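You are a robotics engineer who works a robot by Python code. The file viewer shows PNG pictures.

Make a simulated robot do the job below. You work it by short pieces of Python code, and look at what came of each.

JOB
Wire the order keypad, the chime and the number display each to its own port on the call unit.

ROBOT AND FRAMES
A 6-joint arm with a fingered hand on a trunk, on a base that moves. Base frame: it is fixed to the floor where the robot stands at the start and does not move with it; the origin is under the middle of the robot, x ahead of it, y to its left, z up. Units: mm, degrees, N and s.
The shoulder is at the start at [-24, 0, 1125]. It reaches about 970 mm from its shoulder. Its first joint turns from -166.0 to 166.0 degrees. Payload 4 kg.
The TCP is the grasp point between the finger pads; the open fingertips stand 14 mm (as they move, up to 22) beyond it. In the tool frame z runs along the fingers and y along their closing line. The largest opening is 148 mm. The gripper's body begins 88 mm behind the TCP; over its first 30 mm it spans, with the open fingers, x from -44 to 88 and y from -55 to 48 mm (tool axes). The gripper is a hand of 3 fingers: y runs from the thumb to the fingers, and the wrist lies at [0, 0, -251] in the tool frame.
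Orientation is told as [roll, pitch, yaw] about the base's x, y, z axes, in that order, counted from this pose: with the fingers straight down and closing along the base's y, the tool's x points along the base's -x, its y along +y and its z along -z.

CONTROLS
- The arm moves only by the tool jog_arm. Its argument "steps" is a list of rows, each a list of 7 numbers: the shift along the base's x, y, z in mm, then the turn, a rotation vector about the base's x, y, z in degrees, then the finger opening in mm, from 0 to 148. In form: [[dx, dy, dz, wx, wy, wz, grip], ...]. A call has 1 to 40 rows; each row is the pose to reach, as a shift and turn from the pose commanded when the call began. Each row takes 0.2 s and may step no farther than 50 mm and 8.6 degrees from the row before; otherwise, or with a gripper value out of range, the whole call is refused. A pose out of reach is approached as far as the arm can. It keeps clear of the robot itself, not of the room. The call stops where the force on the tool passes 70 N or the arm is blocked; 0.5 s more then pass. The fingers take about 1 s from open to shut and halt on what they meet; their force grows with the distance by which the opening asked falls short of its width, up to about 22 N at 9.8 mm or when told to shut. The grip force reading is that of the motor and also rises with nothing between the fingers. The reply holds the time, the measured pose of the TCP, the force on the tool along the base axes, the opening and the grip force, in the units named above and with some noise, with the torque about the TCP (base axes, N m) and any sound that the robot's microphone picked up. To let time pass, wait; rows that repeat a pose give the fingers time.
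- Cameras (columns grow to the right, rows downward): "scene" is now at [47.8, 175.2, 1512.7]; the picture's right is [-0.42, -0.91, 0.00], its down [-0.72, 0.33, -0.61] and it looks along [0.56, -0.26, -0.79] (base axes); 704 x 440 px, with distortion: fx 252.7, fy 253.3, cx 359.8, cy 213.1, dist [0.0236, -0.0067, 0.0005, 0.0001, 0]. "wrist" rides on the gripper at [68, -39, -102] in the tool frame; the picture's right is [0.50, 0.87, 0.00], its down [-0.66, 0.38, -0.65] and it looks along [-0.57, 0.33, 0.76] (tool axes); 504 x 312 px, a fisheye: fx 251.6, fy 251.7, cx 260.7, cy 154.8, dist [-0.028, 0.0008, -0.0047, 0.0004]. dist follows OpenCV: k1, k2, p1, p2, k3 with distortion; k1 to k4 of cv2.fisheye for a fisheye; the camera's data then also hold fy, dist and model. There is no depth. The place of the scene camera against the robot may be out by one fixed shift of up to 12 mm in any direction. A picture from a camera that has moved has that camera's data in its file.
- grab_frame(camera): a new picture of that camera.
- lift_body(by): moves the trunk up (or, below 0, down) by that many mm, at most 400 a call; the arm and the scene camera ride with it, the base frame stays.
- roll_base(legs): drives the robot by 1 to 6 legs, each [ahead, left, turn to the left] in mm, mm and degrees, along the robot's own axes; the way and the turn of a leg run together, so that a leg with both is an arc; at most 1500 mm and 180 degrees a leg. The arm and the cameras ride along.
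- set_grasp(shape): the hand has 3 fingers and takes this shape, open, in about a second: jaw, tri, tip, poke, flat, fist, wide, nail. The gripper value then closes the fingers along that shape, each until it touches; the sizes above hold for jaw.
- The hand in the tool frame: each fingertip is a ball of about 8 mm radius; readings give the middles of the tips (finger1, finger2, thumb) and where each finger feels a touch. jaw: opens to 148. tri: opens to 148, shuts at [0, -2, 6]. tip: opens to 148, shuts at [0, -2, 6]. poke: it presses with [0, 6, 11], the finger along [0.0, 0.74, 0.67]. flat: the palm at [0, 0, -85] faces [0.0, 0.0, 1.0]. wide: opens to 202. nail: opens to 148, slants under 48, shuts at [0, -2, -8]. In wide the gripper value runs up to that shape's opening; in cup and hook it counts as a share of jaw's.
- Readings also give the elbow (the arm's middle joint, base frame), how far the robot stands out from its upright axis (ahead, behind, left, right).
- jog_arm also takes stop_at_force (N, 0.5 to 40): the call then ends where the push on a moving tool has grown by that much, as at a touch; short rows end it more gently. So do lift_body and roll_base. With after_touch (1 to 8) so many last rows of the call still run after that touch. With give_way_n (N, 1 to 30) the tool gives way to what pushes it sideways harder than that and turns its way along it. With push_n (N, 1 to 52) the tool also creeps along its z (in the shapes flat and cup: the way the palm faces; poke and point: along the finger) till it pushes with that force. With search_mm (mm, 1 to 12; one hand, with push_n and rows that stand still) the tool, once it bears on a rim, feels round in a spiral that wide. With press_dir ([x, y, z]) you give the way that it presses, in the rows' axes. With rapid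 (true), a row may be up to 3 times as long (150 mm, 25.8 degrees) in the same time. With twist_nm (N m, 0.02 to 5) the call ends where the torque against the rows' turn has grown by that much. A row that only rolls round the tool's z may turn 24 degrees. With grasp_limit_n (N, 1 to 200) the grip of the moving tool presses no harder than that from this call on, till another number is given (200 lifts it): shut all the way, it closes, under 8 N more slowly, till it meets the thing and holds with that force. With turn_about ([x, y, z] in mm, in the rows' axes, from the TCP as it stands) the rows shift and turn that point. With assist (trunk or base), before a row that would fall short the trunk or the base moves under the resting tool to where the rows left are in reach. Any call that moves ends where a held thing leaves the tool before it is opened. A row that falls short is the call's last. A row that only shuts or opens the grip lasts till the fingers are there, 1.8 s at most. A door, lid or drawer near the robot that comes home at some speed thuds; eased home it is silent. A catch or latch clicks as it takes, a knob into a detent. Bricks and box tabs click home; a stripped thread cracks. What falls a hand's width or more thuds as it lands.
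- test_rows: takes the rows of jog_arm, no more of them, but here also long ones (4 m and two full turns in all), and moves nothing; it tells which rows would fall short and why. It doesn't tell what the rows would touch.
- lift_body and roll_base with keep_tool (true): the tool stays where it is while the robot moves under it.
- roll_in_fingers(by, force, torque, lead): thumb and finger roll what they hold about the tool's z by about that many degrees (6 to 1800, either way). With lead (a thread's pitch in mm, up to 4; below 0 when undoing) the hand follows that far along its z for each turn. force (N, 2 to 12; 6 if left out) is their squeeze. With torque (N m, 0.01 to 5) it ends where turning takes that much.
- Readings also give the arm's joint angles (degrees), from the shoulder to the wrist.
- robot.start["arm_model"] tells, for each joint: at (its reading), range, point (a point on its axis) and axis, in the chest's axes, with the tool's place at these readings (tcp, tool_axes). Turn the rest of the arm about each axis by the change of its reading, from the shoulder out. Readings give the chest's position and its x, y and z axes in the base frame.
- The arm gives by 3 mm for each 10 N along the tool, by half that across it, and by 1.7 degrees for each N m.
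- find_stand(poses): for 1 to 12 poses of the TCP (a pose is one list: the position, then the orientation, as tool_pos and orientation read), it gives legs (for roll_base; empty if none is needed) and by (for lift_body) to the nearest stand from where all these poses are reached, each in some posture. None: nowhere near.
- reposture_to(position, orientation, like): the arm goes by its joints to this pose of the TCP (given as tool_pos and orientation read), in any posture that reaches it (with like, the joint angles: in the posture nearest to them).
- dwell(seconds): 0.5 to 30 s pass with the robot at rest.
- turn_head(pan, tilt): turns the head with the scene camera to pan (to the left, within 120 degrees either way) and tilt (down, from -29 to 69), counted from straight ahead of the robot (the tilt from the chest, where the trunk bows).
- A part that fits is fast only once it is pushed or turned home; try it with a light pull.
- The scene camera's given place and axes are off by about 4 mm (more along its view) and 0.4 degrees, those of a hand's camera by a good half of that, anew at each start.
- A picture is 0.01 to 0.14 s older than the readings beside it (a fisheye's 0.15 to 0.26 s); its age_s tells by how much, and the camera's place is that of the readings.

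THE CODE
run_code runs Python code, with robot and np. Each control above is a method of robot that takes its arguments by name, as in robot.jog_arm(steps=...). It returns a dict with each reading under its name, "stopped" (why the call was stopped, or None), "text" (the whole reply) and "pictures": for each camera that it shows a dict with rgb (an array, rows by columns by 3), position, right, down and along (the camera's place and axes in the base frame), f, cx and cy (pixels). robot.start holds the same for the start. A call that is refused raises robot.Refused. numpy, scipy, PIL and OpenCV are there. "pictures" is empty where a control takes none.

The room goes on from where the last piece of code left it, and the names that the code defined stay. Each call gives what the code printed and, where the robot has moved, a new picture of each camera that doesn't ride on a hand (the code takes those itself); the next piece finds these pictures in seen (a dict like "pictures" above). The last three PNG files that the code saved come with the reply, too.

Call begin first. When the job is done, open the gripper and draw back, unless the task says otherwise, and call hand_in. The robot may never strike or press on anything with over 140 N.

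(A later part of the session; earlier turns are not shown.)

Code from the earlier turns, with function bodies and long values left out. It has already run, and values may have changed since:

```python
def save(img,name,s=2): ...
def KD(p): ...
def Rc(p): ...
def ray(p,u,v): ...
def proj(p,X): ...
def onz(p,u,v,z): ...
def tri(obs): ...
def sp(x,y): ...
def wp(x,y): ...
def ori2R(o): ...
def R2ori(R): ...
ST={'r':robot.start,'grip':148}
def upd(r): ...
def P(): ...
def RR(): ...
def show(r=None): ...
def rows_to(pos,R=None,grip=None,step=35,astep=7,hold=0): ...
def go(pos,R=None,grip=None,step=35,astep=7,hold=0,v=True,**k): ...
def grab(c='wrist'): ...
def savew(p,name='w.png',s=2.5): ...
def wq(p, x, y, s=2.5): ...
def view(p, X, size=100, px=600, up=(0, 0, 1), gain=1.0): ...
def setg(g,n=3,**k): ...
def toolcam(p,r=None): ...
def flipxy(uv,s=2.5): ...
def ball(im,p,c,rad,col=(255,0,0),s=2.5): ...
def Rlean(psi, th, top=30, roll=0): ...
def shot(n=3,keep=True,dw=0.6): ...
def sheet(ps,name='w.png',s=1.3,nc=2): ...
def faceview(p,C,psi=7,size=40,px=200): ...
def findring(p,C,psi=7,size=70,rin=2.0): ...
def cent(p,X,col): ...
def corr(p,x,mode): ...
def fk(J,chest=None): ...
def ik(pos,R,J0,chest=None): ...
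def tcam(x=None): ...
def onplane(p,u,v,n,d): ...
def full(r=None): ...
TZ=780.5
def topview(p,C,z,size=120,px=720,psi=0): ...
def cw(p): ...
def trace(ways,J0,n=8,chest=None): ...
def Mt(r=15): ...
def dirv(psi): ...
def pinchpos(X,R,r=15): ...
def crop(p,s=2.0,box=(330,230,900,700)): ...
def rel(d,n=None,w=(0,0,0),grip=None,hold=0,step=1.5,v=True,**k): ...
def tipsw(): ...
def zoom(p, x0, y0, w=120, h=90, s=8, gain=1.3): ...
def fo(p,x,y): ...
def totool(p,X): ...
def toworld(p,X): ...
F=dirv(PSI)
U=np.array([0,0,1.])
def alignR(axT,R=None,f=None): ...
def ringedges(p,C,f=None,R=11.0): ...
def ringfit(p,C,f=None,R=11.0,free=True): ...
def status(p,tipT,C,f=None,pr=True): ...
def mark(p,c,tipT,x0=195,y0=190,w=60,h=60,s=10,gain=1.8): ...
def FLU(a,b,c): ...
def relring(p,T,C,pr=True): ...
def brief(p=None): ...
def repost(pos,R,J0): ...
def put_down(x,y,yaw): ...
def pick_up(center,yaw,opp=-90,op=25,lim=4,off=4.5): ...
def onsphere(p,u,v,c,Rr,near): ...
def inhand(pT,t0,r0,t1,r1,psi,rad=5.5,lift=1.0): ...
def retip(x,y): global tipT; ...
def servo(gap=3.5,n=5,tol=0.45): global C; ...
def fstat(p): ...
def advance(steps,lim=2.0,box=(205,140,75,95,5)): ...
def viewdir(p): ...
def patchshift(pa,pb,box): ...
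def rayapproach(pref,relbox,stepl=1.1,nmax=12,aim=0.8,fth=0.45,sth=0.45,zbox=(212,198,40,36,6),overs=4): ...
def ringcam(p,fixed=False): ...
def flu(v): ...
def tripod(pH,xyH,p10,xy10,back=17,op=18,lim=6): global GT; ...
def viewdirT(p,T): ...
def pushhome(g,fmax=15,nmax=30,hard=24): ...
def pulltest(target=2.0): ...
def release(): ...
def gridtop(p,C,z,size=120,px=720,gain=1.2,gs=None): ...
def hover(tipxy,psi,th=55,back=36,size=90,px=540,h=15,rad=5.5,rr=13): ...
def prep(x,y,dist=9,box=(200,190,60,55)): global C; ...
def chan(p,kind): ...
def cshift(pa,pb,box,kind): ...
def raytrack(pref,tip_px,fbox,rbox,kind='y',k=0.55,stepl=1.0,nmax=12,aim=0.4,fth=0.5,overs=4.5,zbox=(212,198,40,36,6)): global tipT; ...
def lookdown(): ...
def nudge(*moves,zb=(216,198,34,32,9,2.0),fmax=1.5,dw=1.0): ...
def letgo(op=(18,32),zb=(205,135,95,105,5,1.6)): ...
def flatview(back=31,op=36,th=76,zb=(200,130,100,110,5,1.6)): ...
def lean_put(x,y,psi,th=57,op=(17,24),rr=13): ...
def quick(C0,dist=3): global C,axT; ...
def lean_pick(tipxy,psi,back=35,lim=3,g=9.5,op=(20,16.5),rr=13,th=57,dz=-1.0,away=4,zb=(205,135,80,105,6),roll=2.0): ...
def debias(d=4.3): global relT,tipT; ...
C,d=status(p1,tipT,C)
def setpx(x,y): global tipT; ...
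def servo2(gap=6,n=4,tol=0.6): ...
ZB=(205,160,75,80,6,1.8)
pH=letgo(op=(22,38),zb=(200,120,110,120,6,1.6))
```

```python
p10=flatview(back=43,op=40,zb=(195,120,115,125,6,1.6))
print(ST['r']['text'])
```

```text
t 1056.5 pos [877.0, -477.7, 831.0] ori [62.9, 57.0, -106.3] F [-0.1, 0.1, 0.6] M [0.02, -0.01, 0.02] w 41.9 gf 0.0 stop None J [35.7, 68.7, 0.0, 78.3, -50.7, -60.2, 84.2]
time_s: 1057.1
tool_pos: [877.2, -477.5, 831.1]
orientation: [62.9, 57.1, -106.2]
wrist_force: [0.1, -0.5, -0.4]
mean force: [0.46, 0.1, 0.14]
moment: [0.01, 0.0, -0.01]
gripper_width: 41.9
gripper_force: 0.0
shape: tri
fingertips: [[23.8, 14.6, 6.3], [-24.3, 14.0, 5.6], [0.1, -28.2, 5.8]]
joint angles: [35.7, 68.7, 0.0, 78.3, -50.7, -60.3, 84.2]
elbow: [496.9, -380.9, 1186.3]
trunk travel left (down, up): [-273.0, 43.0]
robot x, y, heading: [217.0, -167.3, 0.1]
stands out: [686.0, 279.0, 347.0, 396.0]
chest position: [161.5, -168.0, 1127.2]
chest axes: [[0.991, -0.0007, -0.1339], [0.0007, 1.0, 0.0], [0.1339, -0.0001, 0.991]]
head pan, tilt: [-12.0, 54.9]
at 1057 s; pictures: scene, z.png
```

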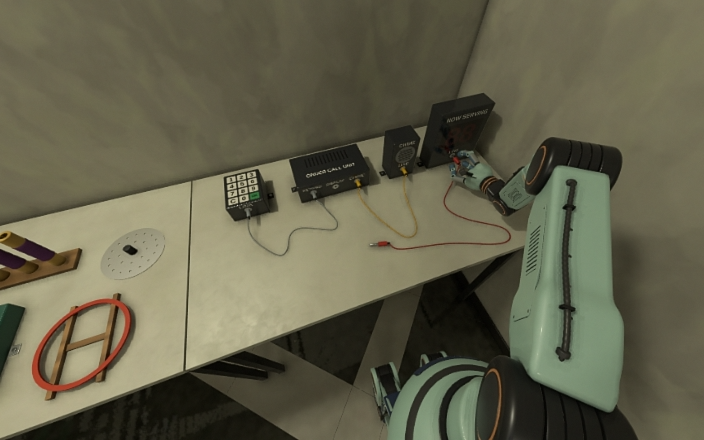

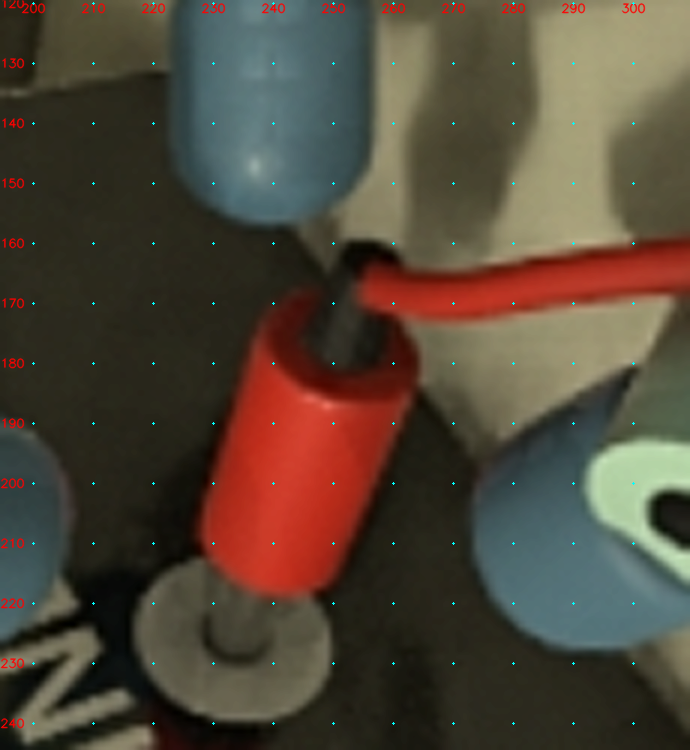

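```python
g=tripod(pH,(277,142.5),p10,(256.5,164),back=19,op=24)
```

```text
[ 923.55 -470.29  826.94] 46 [ 924.07 -469.6   826.33] 39
rear [-55.3   -1.28  -2.01] 55.353994733496656 [0.04 0.04]
move [ 5.36  1.13 -4.6 ]
left [ 1.83 -1.26 -0.54] 43
4.6 [[11.9, 6.7, 6.3], [-11.6, 7.5, 6.4], [-0.4, -12.3, 6.5]] [[6.7, 4.1, 6.4], [-7.3, 4.0, 6.1], [-0.7, -6.8, 6.2]] [-1.37  0.42  0.44]
at 1064 s; pictures: scene, z.png
```

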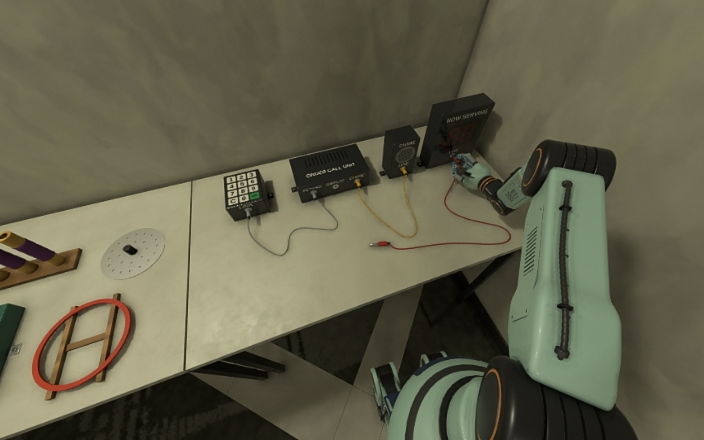

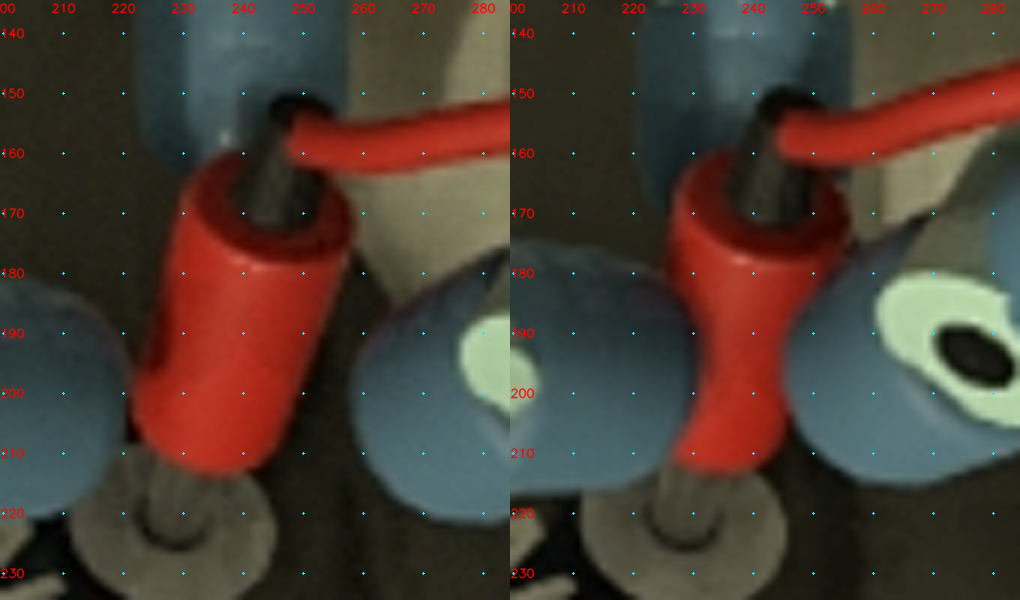

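```python
ok=pushhome(g,nmax=36,hard=26)
p=shot(keep=False); save(zoom(p,195,120,115,125,6,1.6),'z.png',1); print(ok,ST['r']['text'])
```

```text
-36.4:-3.9/-0.3/0.1 | -36.1:-4.7/0.1/0.2 | -33.6:-3.9/0.2/0.1 | -30.4:-4.2/0.3/0.1 | -30.2:-3.8/0.2/-0.2 | -30.0:-4.7/0.5/-0.1 | -29.2:-7.0/1.6/0.8 | -28.4:-6.8/0.3/0.3 | -27.8:-8.9/0.4/0.5 | -27.6:-9.5/0.4/-0.0 | -25.8:-11.7/-0.4/-0.3 | -25.7:-12.1/0.8/0.3 | -23.3:-8.9/-0.1/0.2 | -22.3:-10.4/0.9/-1.4 | -20.8:-8.9/-0.3/0.1 | -20.0:-8.8/0.1/1.0 | -20.2:-8.8/-0.5/0.7 | -19.8:-9.4/-0.2/-0.0 | -17.3:-9.0/-0.2/0.1['heard: snap'] | -16.9:-10.5/-0.0/0.1 | -16.7:-12.6/1.0/-0.0 | -16.5:-15.1/0.8/0.3
True time_s: 1095.8
tool_pos: [903.0, -473.6, 827.4]
orientation: [62.6, 57.0, -106.5]
wrist_force: [-14.9, -1.6, 0.8]
mean force: [-14.72, -1.51, 0.44]
moment: [-0.02, 0.02, -0.01]
gripper_width: 8.0
gripper_force: 19.9
shape: tri
fingertips: [[10.3, 5.6, 5.0], [-12.1, 6.0, 7.3], [-0.6, -10.7, 5.9]]
touch: [[6.3, 3.5, 6.4], [-7.6, 4.1, 5.7], [-0.6, -7.1, 6.2]]
joint angles: [33.7, 70.9, 0.0, 72.7, -50.1, -57.0, 86.5]
elbow: [505.8, -371.7, 1166.7]
trunk travel left (down, up): [-273.0, 43.0]
robot x, y, heading: [217.0, -167.3, 0.1]
stands out: [708.0, 280.0, 347.0, 391.0]
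chest position: [158.9, -167.7, 1127.8]
chest axes: [[0.9912, -0.0007, -0.1326], [0.0007, 1.0, 0.0001], [0.1326, -0.0002, 0.9912]]
head pan, tilt: [-12.0, 54.9]
at 1096 s; pictures: scene, z.png
```

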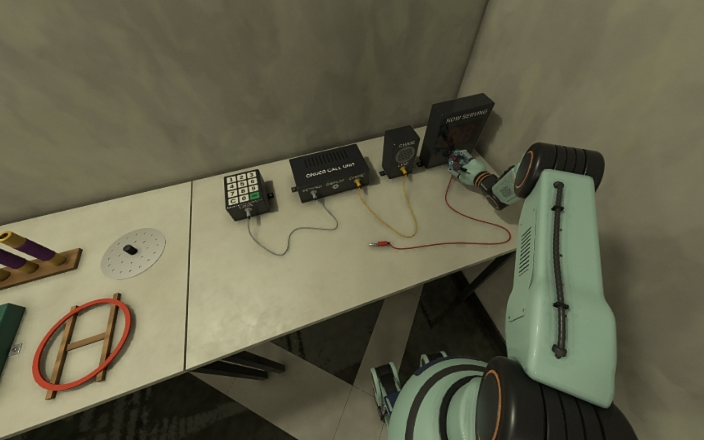

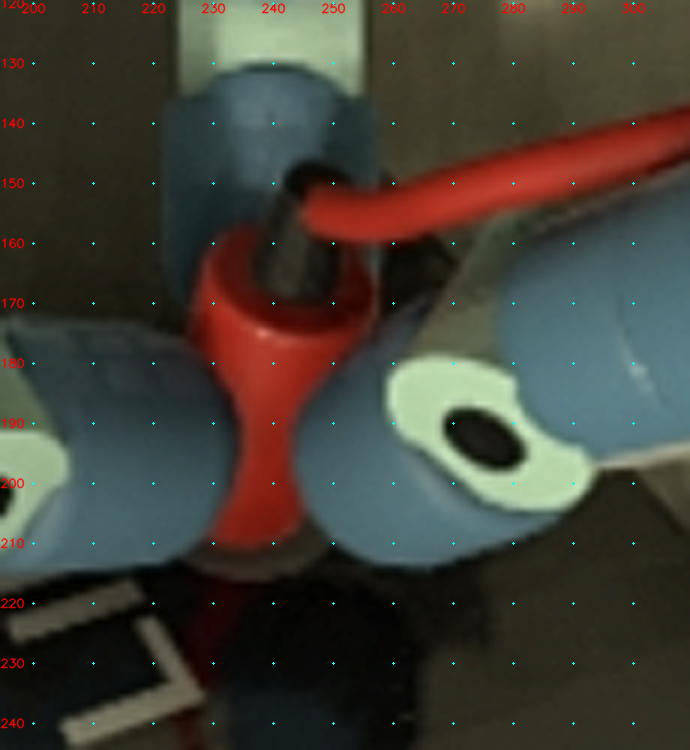

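```python
pulltest(); pb=release()
rel(U*30-F*4,step=5,v=False); pa=shot(keep=False)
rel(U*30-F*20,step=10,v=False); pb2=shot(keep=False)
save(np.hstack([zoom(pb,195,120,115,125,5,1.8),zoom(pa,195,100,115,125,5,1.8)]),'z.png',1); savew(pb2)
```

```text
pull -16.8:-7.8 | -17.0:-3.6 | -18.3:3.2
at 1108 s; pictures: scene, z.png, w.png
```

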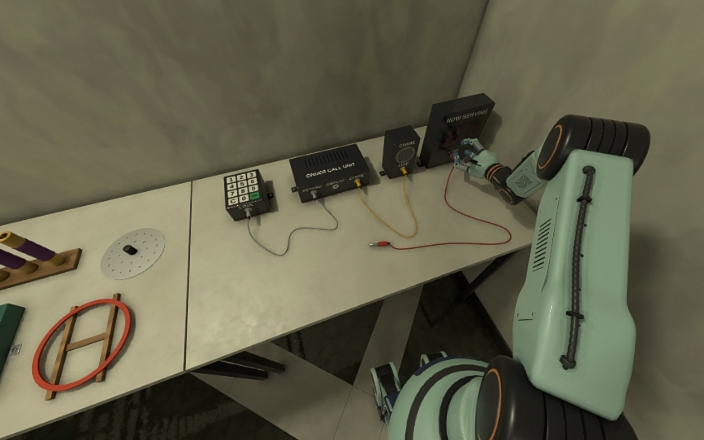

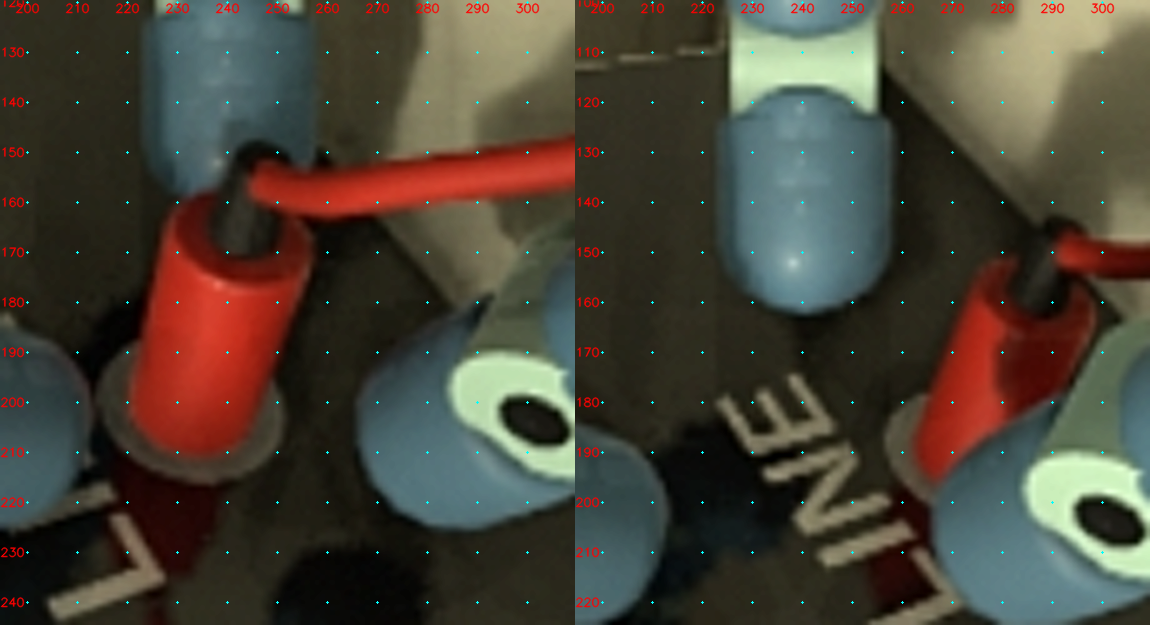

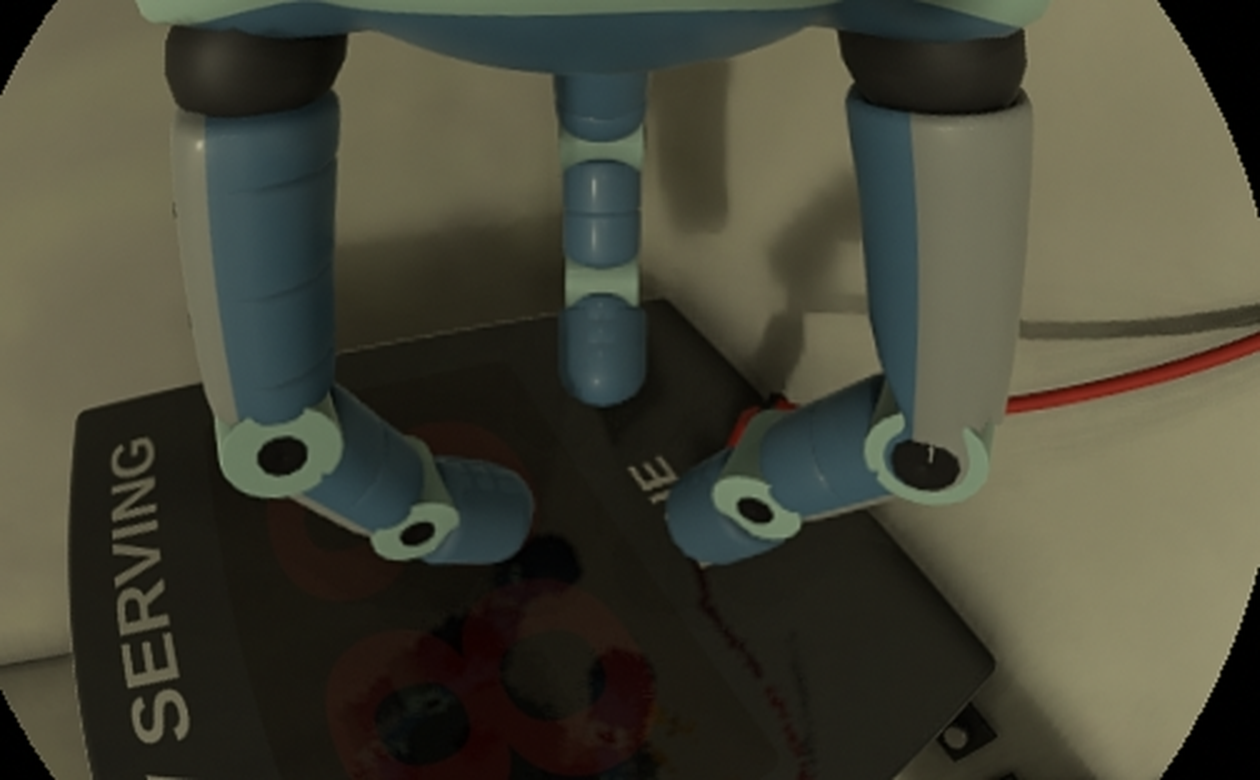

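```python
go(P()-F*70+U*50,step=20)
```

```text
t 1109.7 pos [808.8, -481.5, 935.8] ori [62.9, 57.1, -106.3] F [-0.8, -0.7, -0.9] M [0.01, -0.01, 0.04] w 32.4 gf 0.0 stop None J [41.3, 50.9, 0.0, 99.0, -55.1, -64.3, 83.5]
at 1110 s; pictures: scene
```

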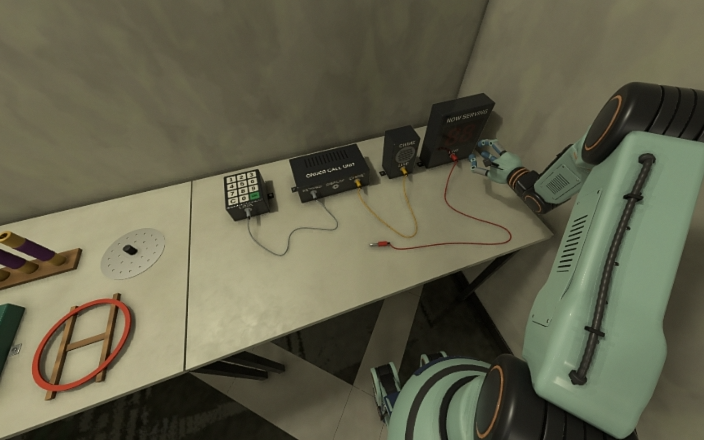

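```python
repost([650,-130,960],ori2R([0,0,-95]),[-6,22,0,105,0,45,-25])
pb=shot(keep=False)
save(gridtop(cw(pb),[628,-115],TZ+7,130,650,1.3),'t.png',1)
ps=robot.grab_frame(camera='scene')['pictures']['scene']
print(ps.keys())
try:
    save(gridtop(ps,[740,-200],TZ+3,760,900,1.3),'s.png',1)
except Exception as e: print(e)
```

```text
ik [ -4.86  19.03   0.   111.18  -0.97  42.12  10.49] 0.0
t 1112.4 pos [649.6, -130.2, 960.3] ori [0.1, -0.3, -95.1] F [0.0, 1.2, 0.4] M [0.0, -0.02, -0.02] w 32.4 gf 0.0 stop None J [-5.0, 18.9, 0.0, 111.4, -1.3, 42.0, 11.1]
dict_keys(['position', 'right', 'down', 'along', 'f', 'cx', 'cy', 'fy', 'dist', 'model', 'age_s', 'rgb'])
at 1113 s; pictures: scene, t.png, s.png
```

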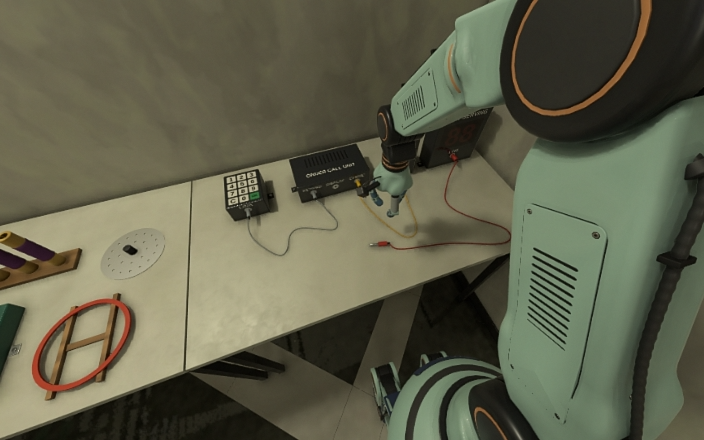

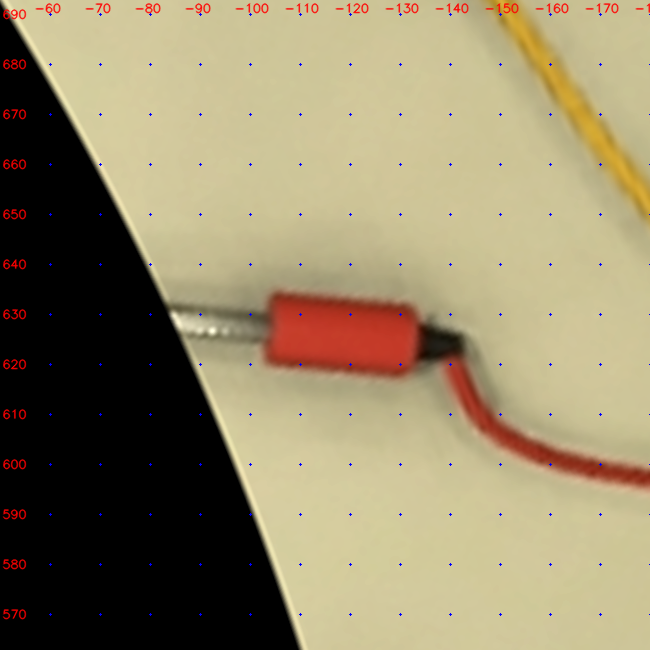

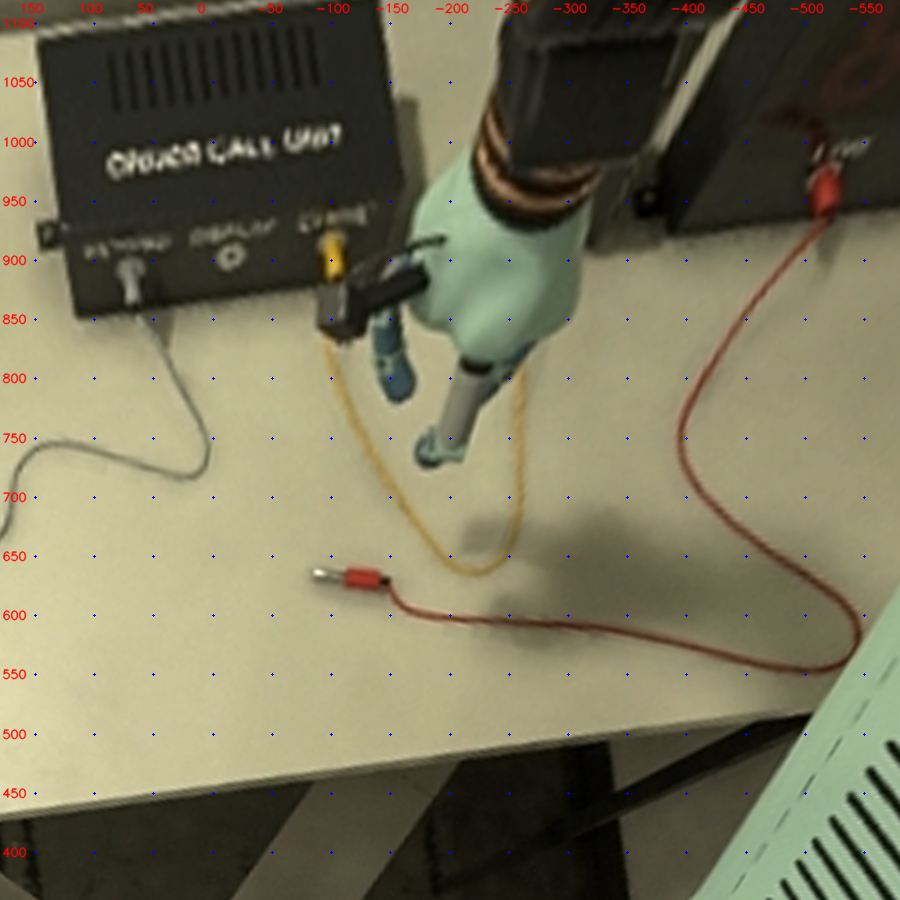

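```python
rel([0,0,0],grip=34,hold=2,v=False,grasp_limit_n=200)
go([626,-118,860],ori2R([0,0,-95]),step=25,v=False)
pick_up([626,-119],yaw=-95,op=30,lim=4.5,off=4.7)
```

```text
touch z 794.8 w 18.3 gf 3.2 [[15.5, 8.9, 5.7], [-12.6, 8.4, 4.9], [0.1, -17.8, 6.0]] [[12.2, 3.6, 4.8], [-13.0, 1.0, 6.5], [-0.6, -11.2, 7.9]] None
at 1125 s; pictures: scene, w.png
```

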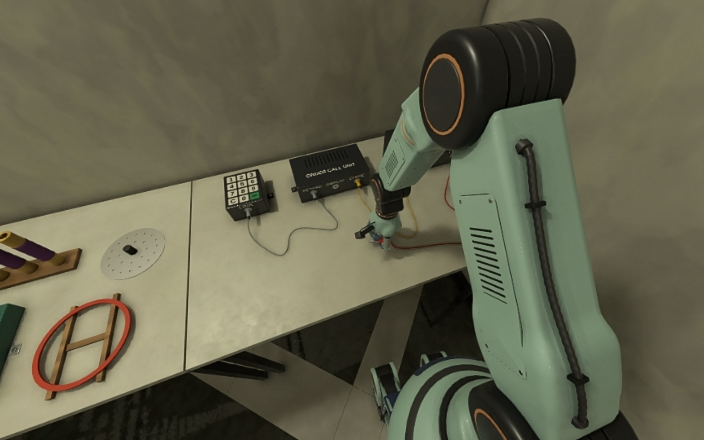

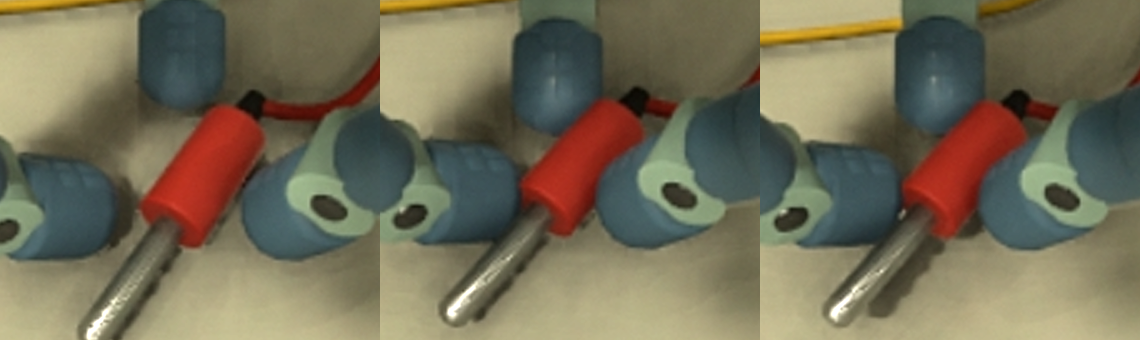

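```python
go([640,30,822],ori2R([0,0,-98]),step=14,v=True); print(ST['r'].get('touch'))
if ST['r'].get('touch'):
    go([690,0,822],ori2R([0,0,-135]),step=12,astep=6,v=True)
    go([742,-44,820],ori2R([0,0,-171]),step=12,astep=6,hold=1,v=True); print(ST['r'].get('touch'))
pb=shot(keep=False,n=1); savew(pb)
```

```text
t 1127.6 pos [641.6, 30.1, 823.7] ori [0.1, 0.1, -97.8] F [0.6, -0.3, -0.3] M [-0.02, 0.03, -0.01] w 18.3 gf 3.5 stop None J [-23.7, 38.3, 0.0, 106.1, -6.5, 28.7, 37.0]
[[11.7, 3.4, 6.6], [-12.9, 1.0, 6.2], [0.2, -12.8, 8.3]]
t 1129.4 pos [688.8, -0.6, 821.4] ori [-0.1, -0.6, -135.3] F [0.0, -0.1, -0.4] M [0.01, 0.01, -0.03] w 18.4 gf 2.8 stop None J [-18.6, 41.6, 0.0, 98.0, -4.6, 33.8, 67.5]
t 1131.0 pos [742.5, -43.2, 819.4] ori [-0.2, 0.2, -171.0] F [0.1, 0.9, 0.2] M [0.01, 0.02, 0.0] w 18.4 gf 3.2 stop None J [-12.6, 45.5, 0.0, 88.7, -2.4, 38.2, 95.4]
[[11.1, 3.1, 5.0], [-13.9, 1.1, 5.6], [0.3, -12.2, 6.8]]
at 1132 s; pictures: scene, w.png
```

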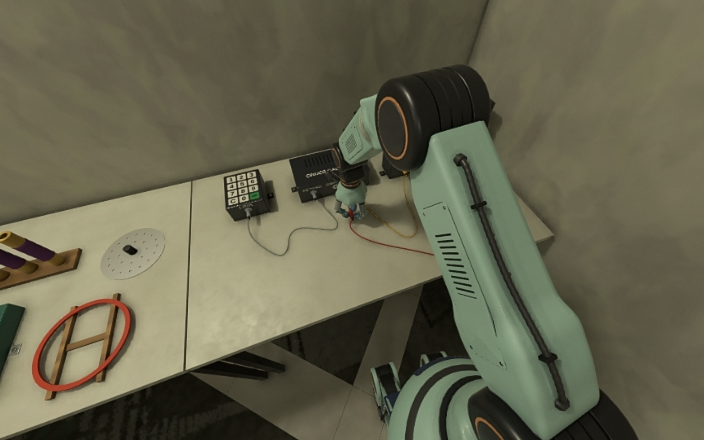

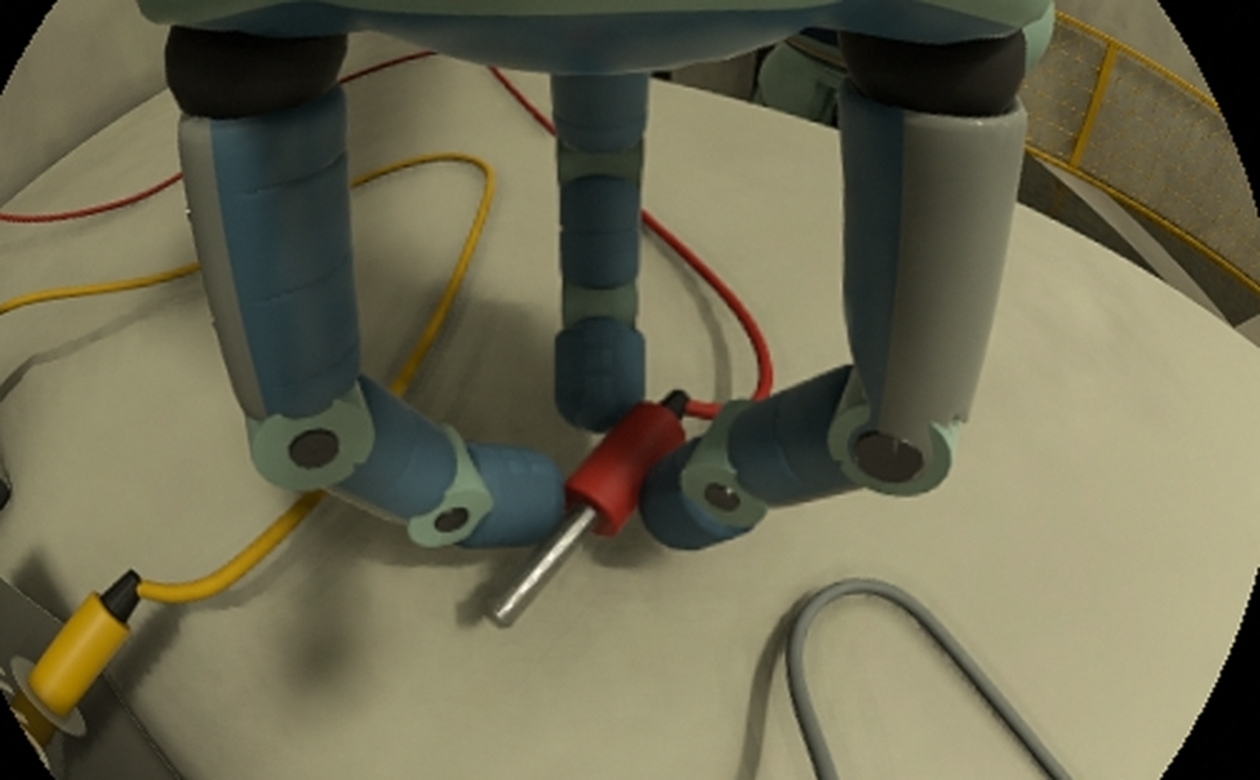

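```python
put_down(740,-46,-171)
pb=shot(keep=False)
save(gridtop(cw(pb),[742,-48],TZ+7,130,650,1.3),'t.png',1)
```

```text
down z 795.1 3.3
at 1140 s; pictures: scene, t.png
```

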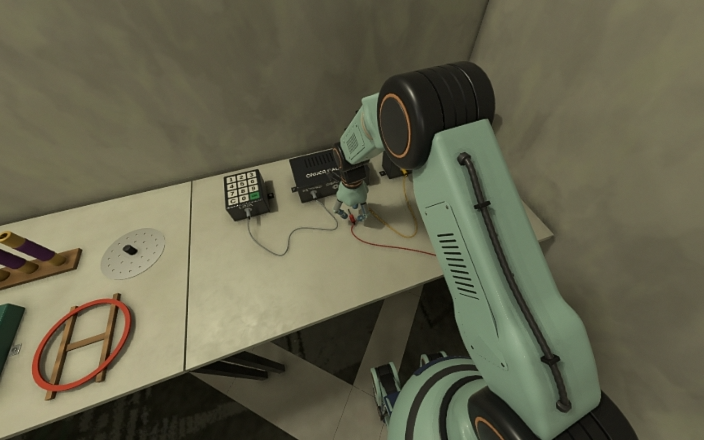

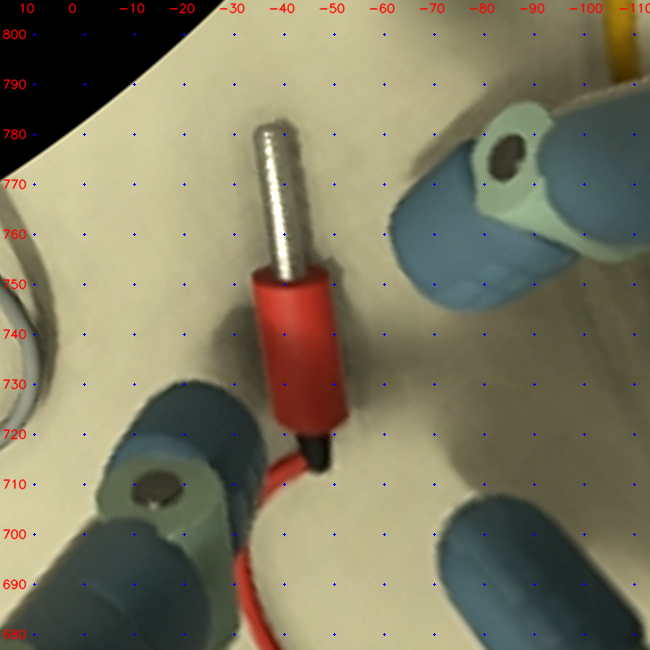

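```python
go([700,-50,930],step=25,grip=28,v=False,grasp_limit_n=200)
repost([700,-50,915],Rlean(7.5,55,roll=2),[-16,35,0,120,13,-45,57])
pT=hover((781.5,-37.5),7.5,th=57,back=47,h=18,rad=7,rr=14.7,size=100,px=600)
save(zoom(pT,195,120,115,125,6,1.6),'z.png',1)
```

```text
ik [-15.42  29.42   0.   138.78   8.21 -50.93  59.21] 0.0
t 1143.6 pos [700.0, -50.9, 915.8] ori [33.6, 46.5, -128.8] F [0.0, -0.5, -0.2] M [-0.02, 0.03, -0.04] w 27.7 gf 0.1 stop None J [-15.4, 29.3, 0.0, 138.8, 8.3, -50.6, 59.0]
t 1146.5 pos [735.5, -44.6, 812.8] ori [35.0, 48.4, -127.7] F [-0.1, -0.3, 0.5] M [0.0, -0.02, 0.0] w 27.7 gf 0.2 stop None J [-14.2, 49.3, 0.0, 126.9, 5.8, -60.9, 61.2]
at 1147 s; pictures: scene, t.png, z.png
```

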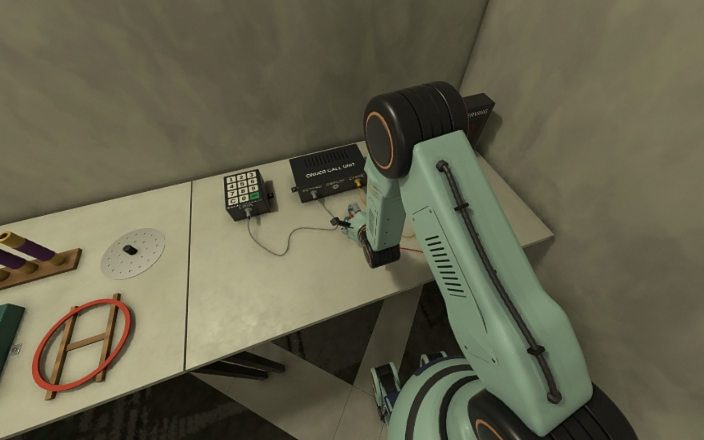

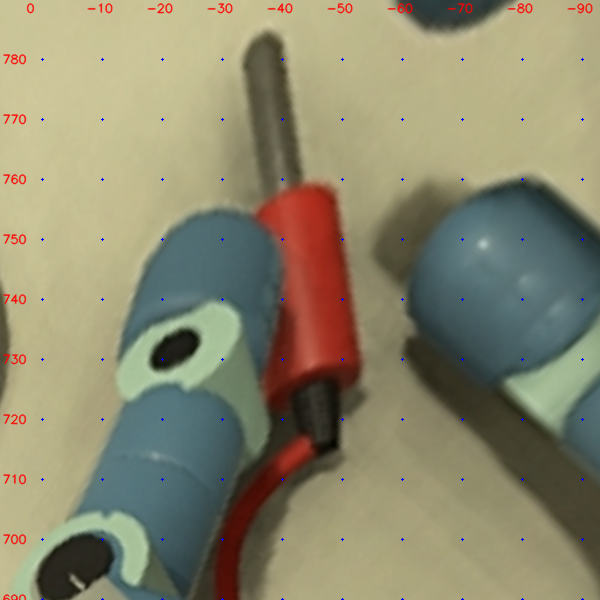

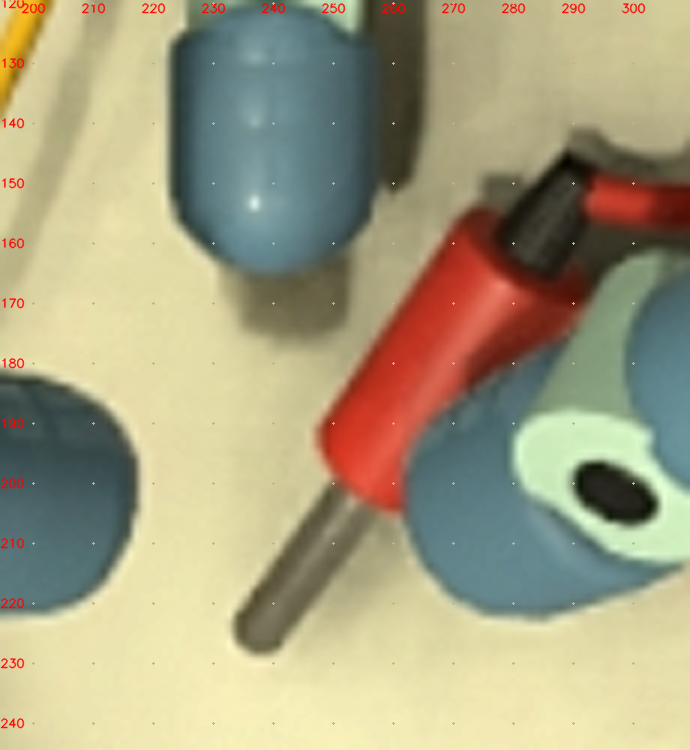

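```python
print(onz(*fo(cw(pT),237.5,224.5),TZ+7),onz(*fo(cw(pT),292,147.5),TZ+7.5))
C1=C.copy(); C=np.array([858.5,-5.5,827.])
pb,pc=lean_pick((782,-37.6),8.3,back=49,lim=4,g=12,op=(24,20),rr=14.7,th=57,away=0,zb=(200,130,90,110,7))
```

```text
[780.51 -36.86 787.5 ] [714.43 -46.62 788.  ]
touch [732.  -43.3 799.7] [None, [-22.3, 7.2, 10.9], [-5.0, -19.3, 15.7]]
w 18.1 gf 2.8 [[11.1, 5.6, 4.0], [-12.7, 9.2, 5.0], [0.5, -16.7, 4.5]] [None, [-10.9, 1.7, 5.1], [-4.5, -11.6, 7.8]]
w 18.1 gf 3.0 [[11.1, 5.6, 4.0], [-12.9, 7.8, 5.5], [0.5, -16.7, 4.5]] [None, [-11.3, 1.8, 6.0], [-4.3, -10.7, 5.9]] None
at 1157 s; pictures: scene, z.png
```

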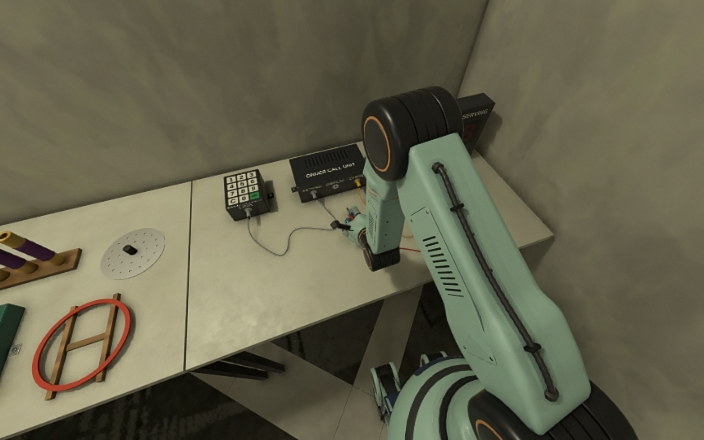

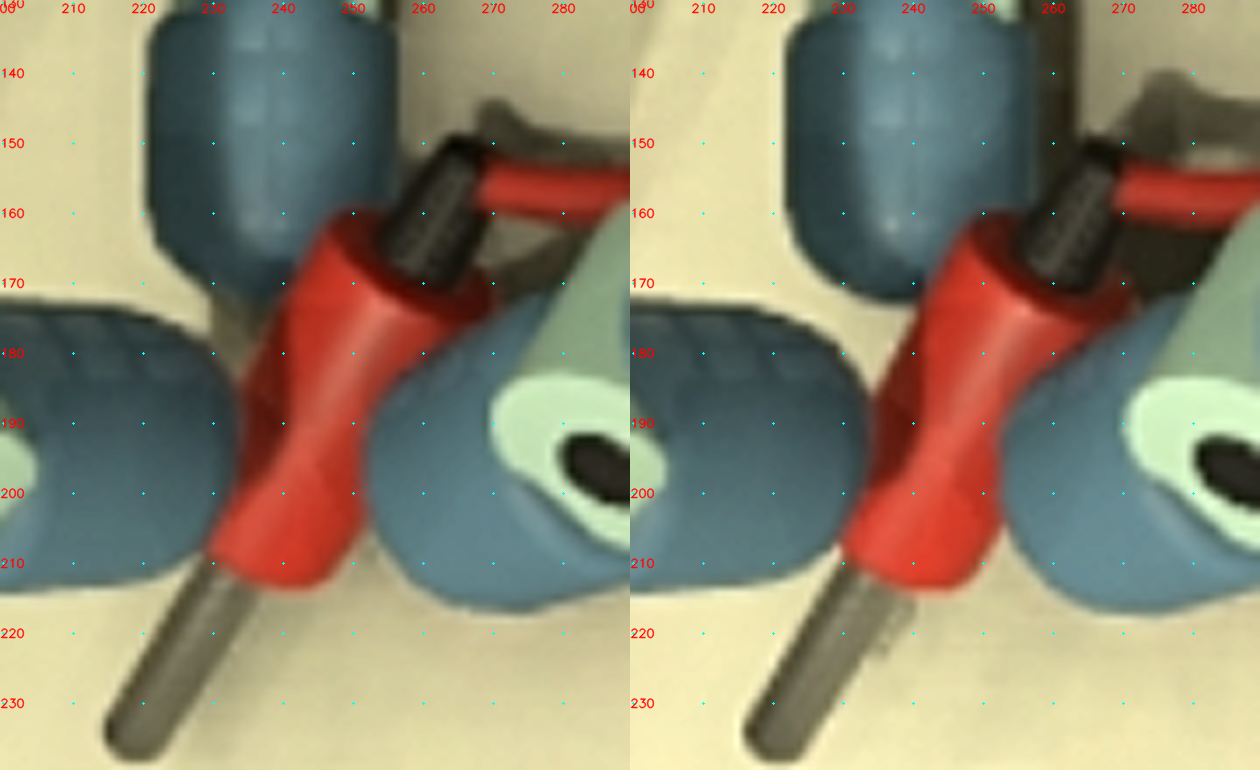

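```python
tipT,relT,lat=inhand(pb,(218.7,234.2),(266,151.5),(220,234.5),(267,151.5),8.3,rad=7,lift=0.5)
debias(); axT=(tipT-relT)/np.linalg.norm(tipT-relT); print(tipT,relT,axT,RR()@axT)
Ri=alignR(axT); print(R2ori(Ri))
go(P()+U*14,step=5,v=False)
go(C-F*28-Ri@tipT,Ri,step=6,astep=2,hold=1); print(ST['r'].get('touch'))
p1=shot(keep=False); C,d=status(p1,tipT,C)
save(zoom(p1,180,135,110,125,6,1.8),'z.png',1)
```

```text
len 65.97228888536159 psi 12.595846411359096
tip0 [17.24  7.19 48.15] plane [16.48  6.81 49.72] sphere [16.87  6.45 48.52] dirs [65.26 14.51 -1.27] [64.28 14.85 -0.47]
[17.93  5.46 45.18] [-13.48  -7.2  -10.36] [0.48 0.19 0.85] [ 0.98  0.21 -0.03]
[  37.49   49.17 -130.42]
t 1160.1 pos [782.7, -17.4, 832.1] ori [37.5, 49.2, -130.1] F [0.5, 0.8, -0.5] M [0.01, -0.04, 0.0] w 18.1 gf 3.0 stop None J [-18.5, 48.4, 0.0, 118.6, 16.4, -54.0, 57.6]
[None, [-11.6, 1.6, 5.9], [-4.7, -10.8, 6.2]]
ring [858.97  -5.19 825.05] 60 0.08 hole-tip fwd/left/up [28.94  1.61  0.42]
at 1161 s; pictures: scene, z.png
```

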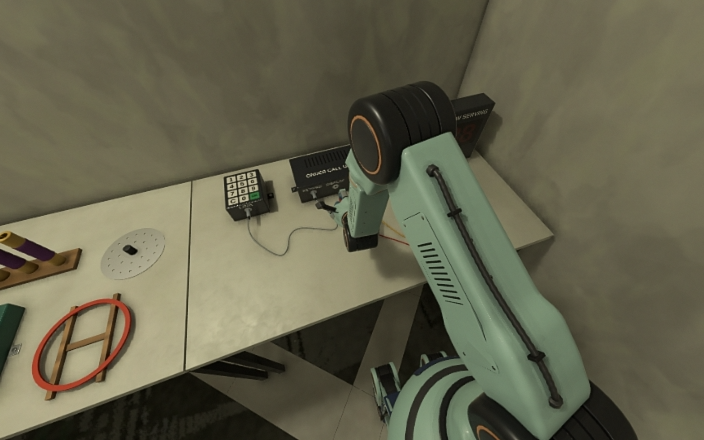

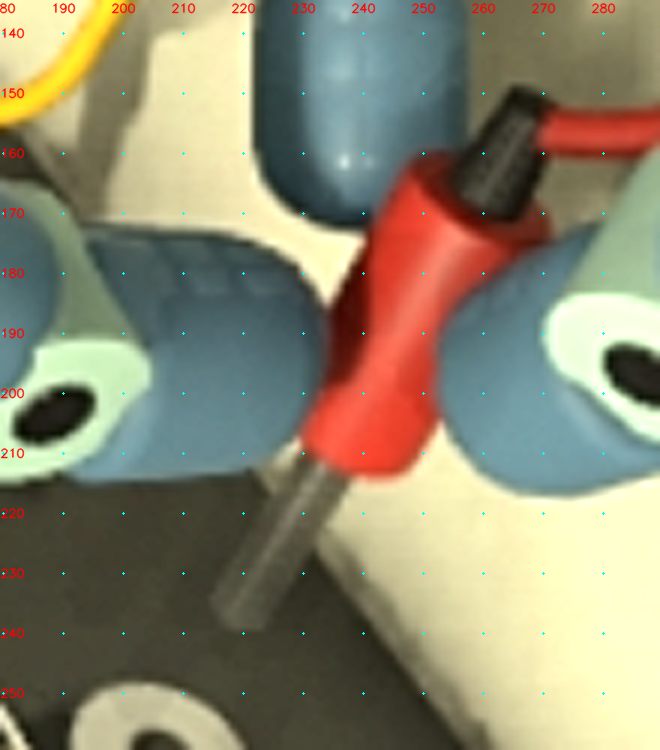

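```python
setpx(219,235.3)
rel(C-F*13-toworld(p1,tipT),step=3,hold=1,v=False)
p2,c=servo2(gap=6); C=c
ZB=(195,205,55,55,6,2.0)
save(np.hstack([zoom(p2,195,205,55,55,10,2.0)]),'z.png',1); savew(p2)
```

```text
n 60 hole-tip [12.49  0.65  0.62] force [ 0.03 -0.27 -0.27] [None, [-9.9, 2.3, 5.3], [-3.6, -11.0, 6.1]]
n 55 hole-tip [ 6.36  0.   -0.89] force [0.03 0.02 0.06] [None, [-9.8, 2.1, 5.3], [-4.1, -11.3, 6.6]]
n 55 hole-tip [6.21 0.08 0.23] force [ 0.01  0.26 -0.02] [None, [-11.1, 1.3, 5.6], [-3.7, -10.7, 6.0]]
at 1165 s; pictures: scene, z.png, w.png
```

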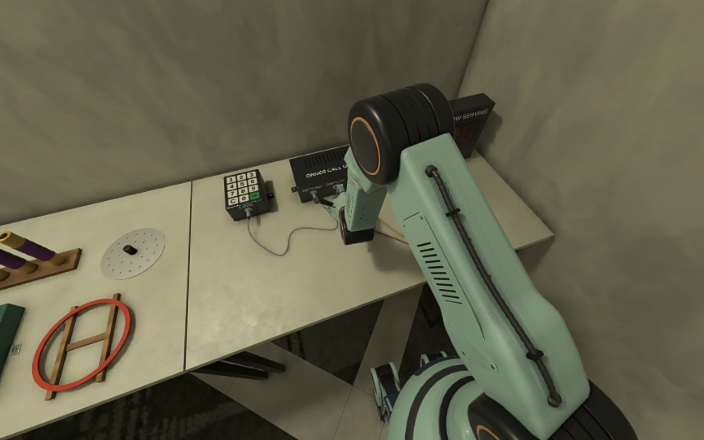

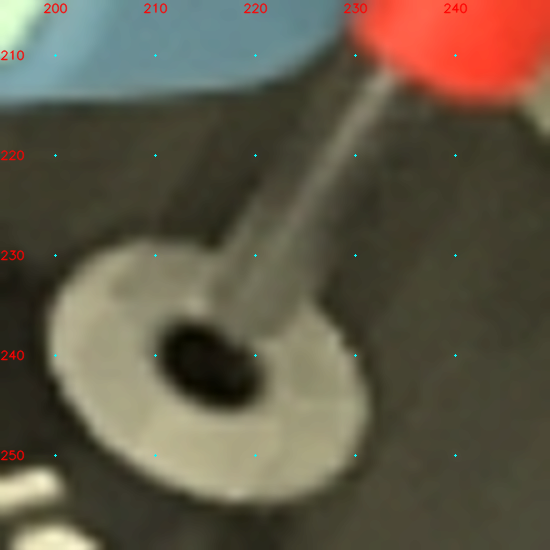

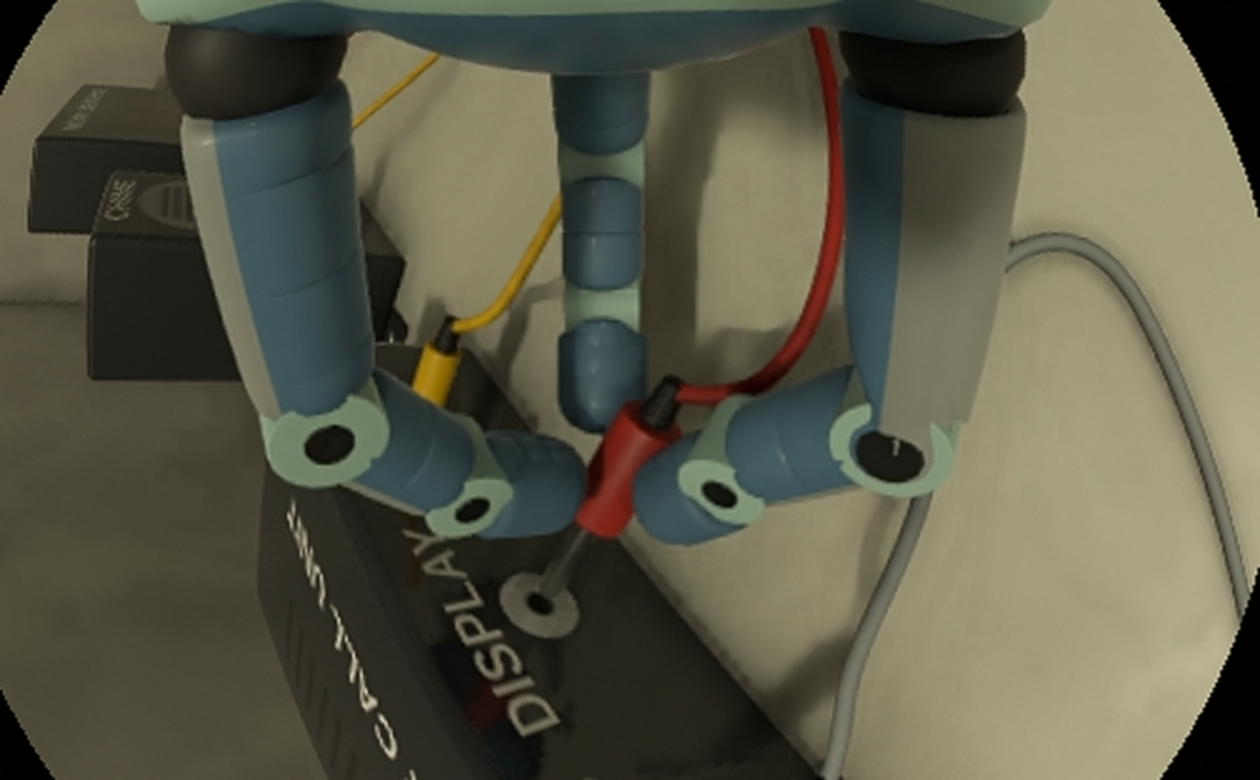

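```python
ZB=(197,205,52,52,6,2.0)
o=nudge((2.2,0,0.2),(2,0,0),(1.5,0,0),(1.5,0,0),(1.5,0,0),zb=ZB,dw=0.5,fmax=1.2)
```

```text
n 56 hole-tip [ 4.7  -0.53 -0.25] force [-0.57  0.38 -0.14] [None, [-11.0, 1.3, 5.0], [-3.8, -10.7, 6.6]]
n 56 hole-tip [ 3.74 -0.2  -0.22] force [ 0.19 -0.04  0.  ] [None, [-11.3, 1.3, 4.7], [-3.7, -11.1, 5.9]]
n 56 hole-tip [ 0.76 -0.1   0.02] force [ 0.31 -0.28  0.2 ] [None, [-10.8, 1.4, 4.8], [-3.9, -10.3, 6.3]]
n 56 hole-tip [ 0.76 -0.28 -0.71] force [-0.26 -0.17 -0.52] [None, [-10.9, 2.0, 5.9], [-3.5, -11.1, 5.2]]
n 57 hole-tip [-1.1  -0.54 -0.18] force [-0.37  0.23 -0.19] [None, [-11.4, 2.0, 4.9], [-3.6, -11.4, 6.0]]
at 1173 s; pictures: scene, z.png
```

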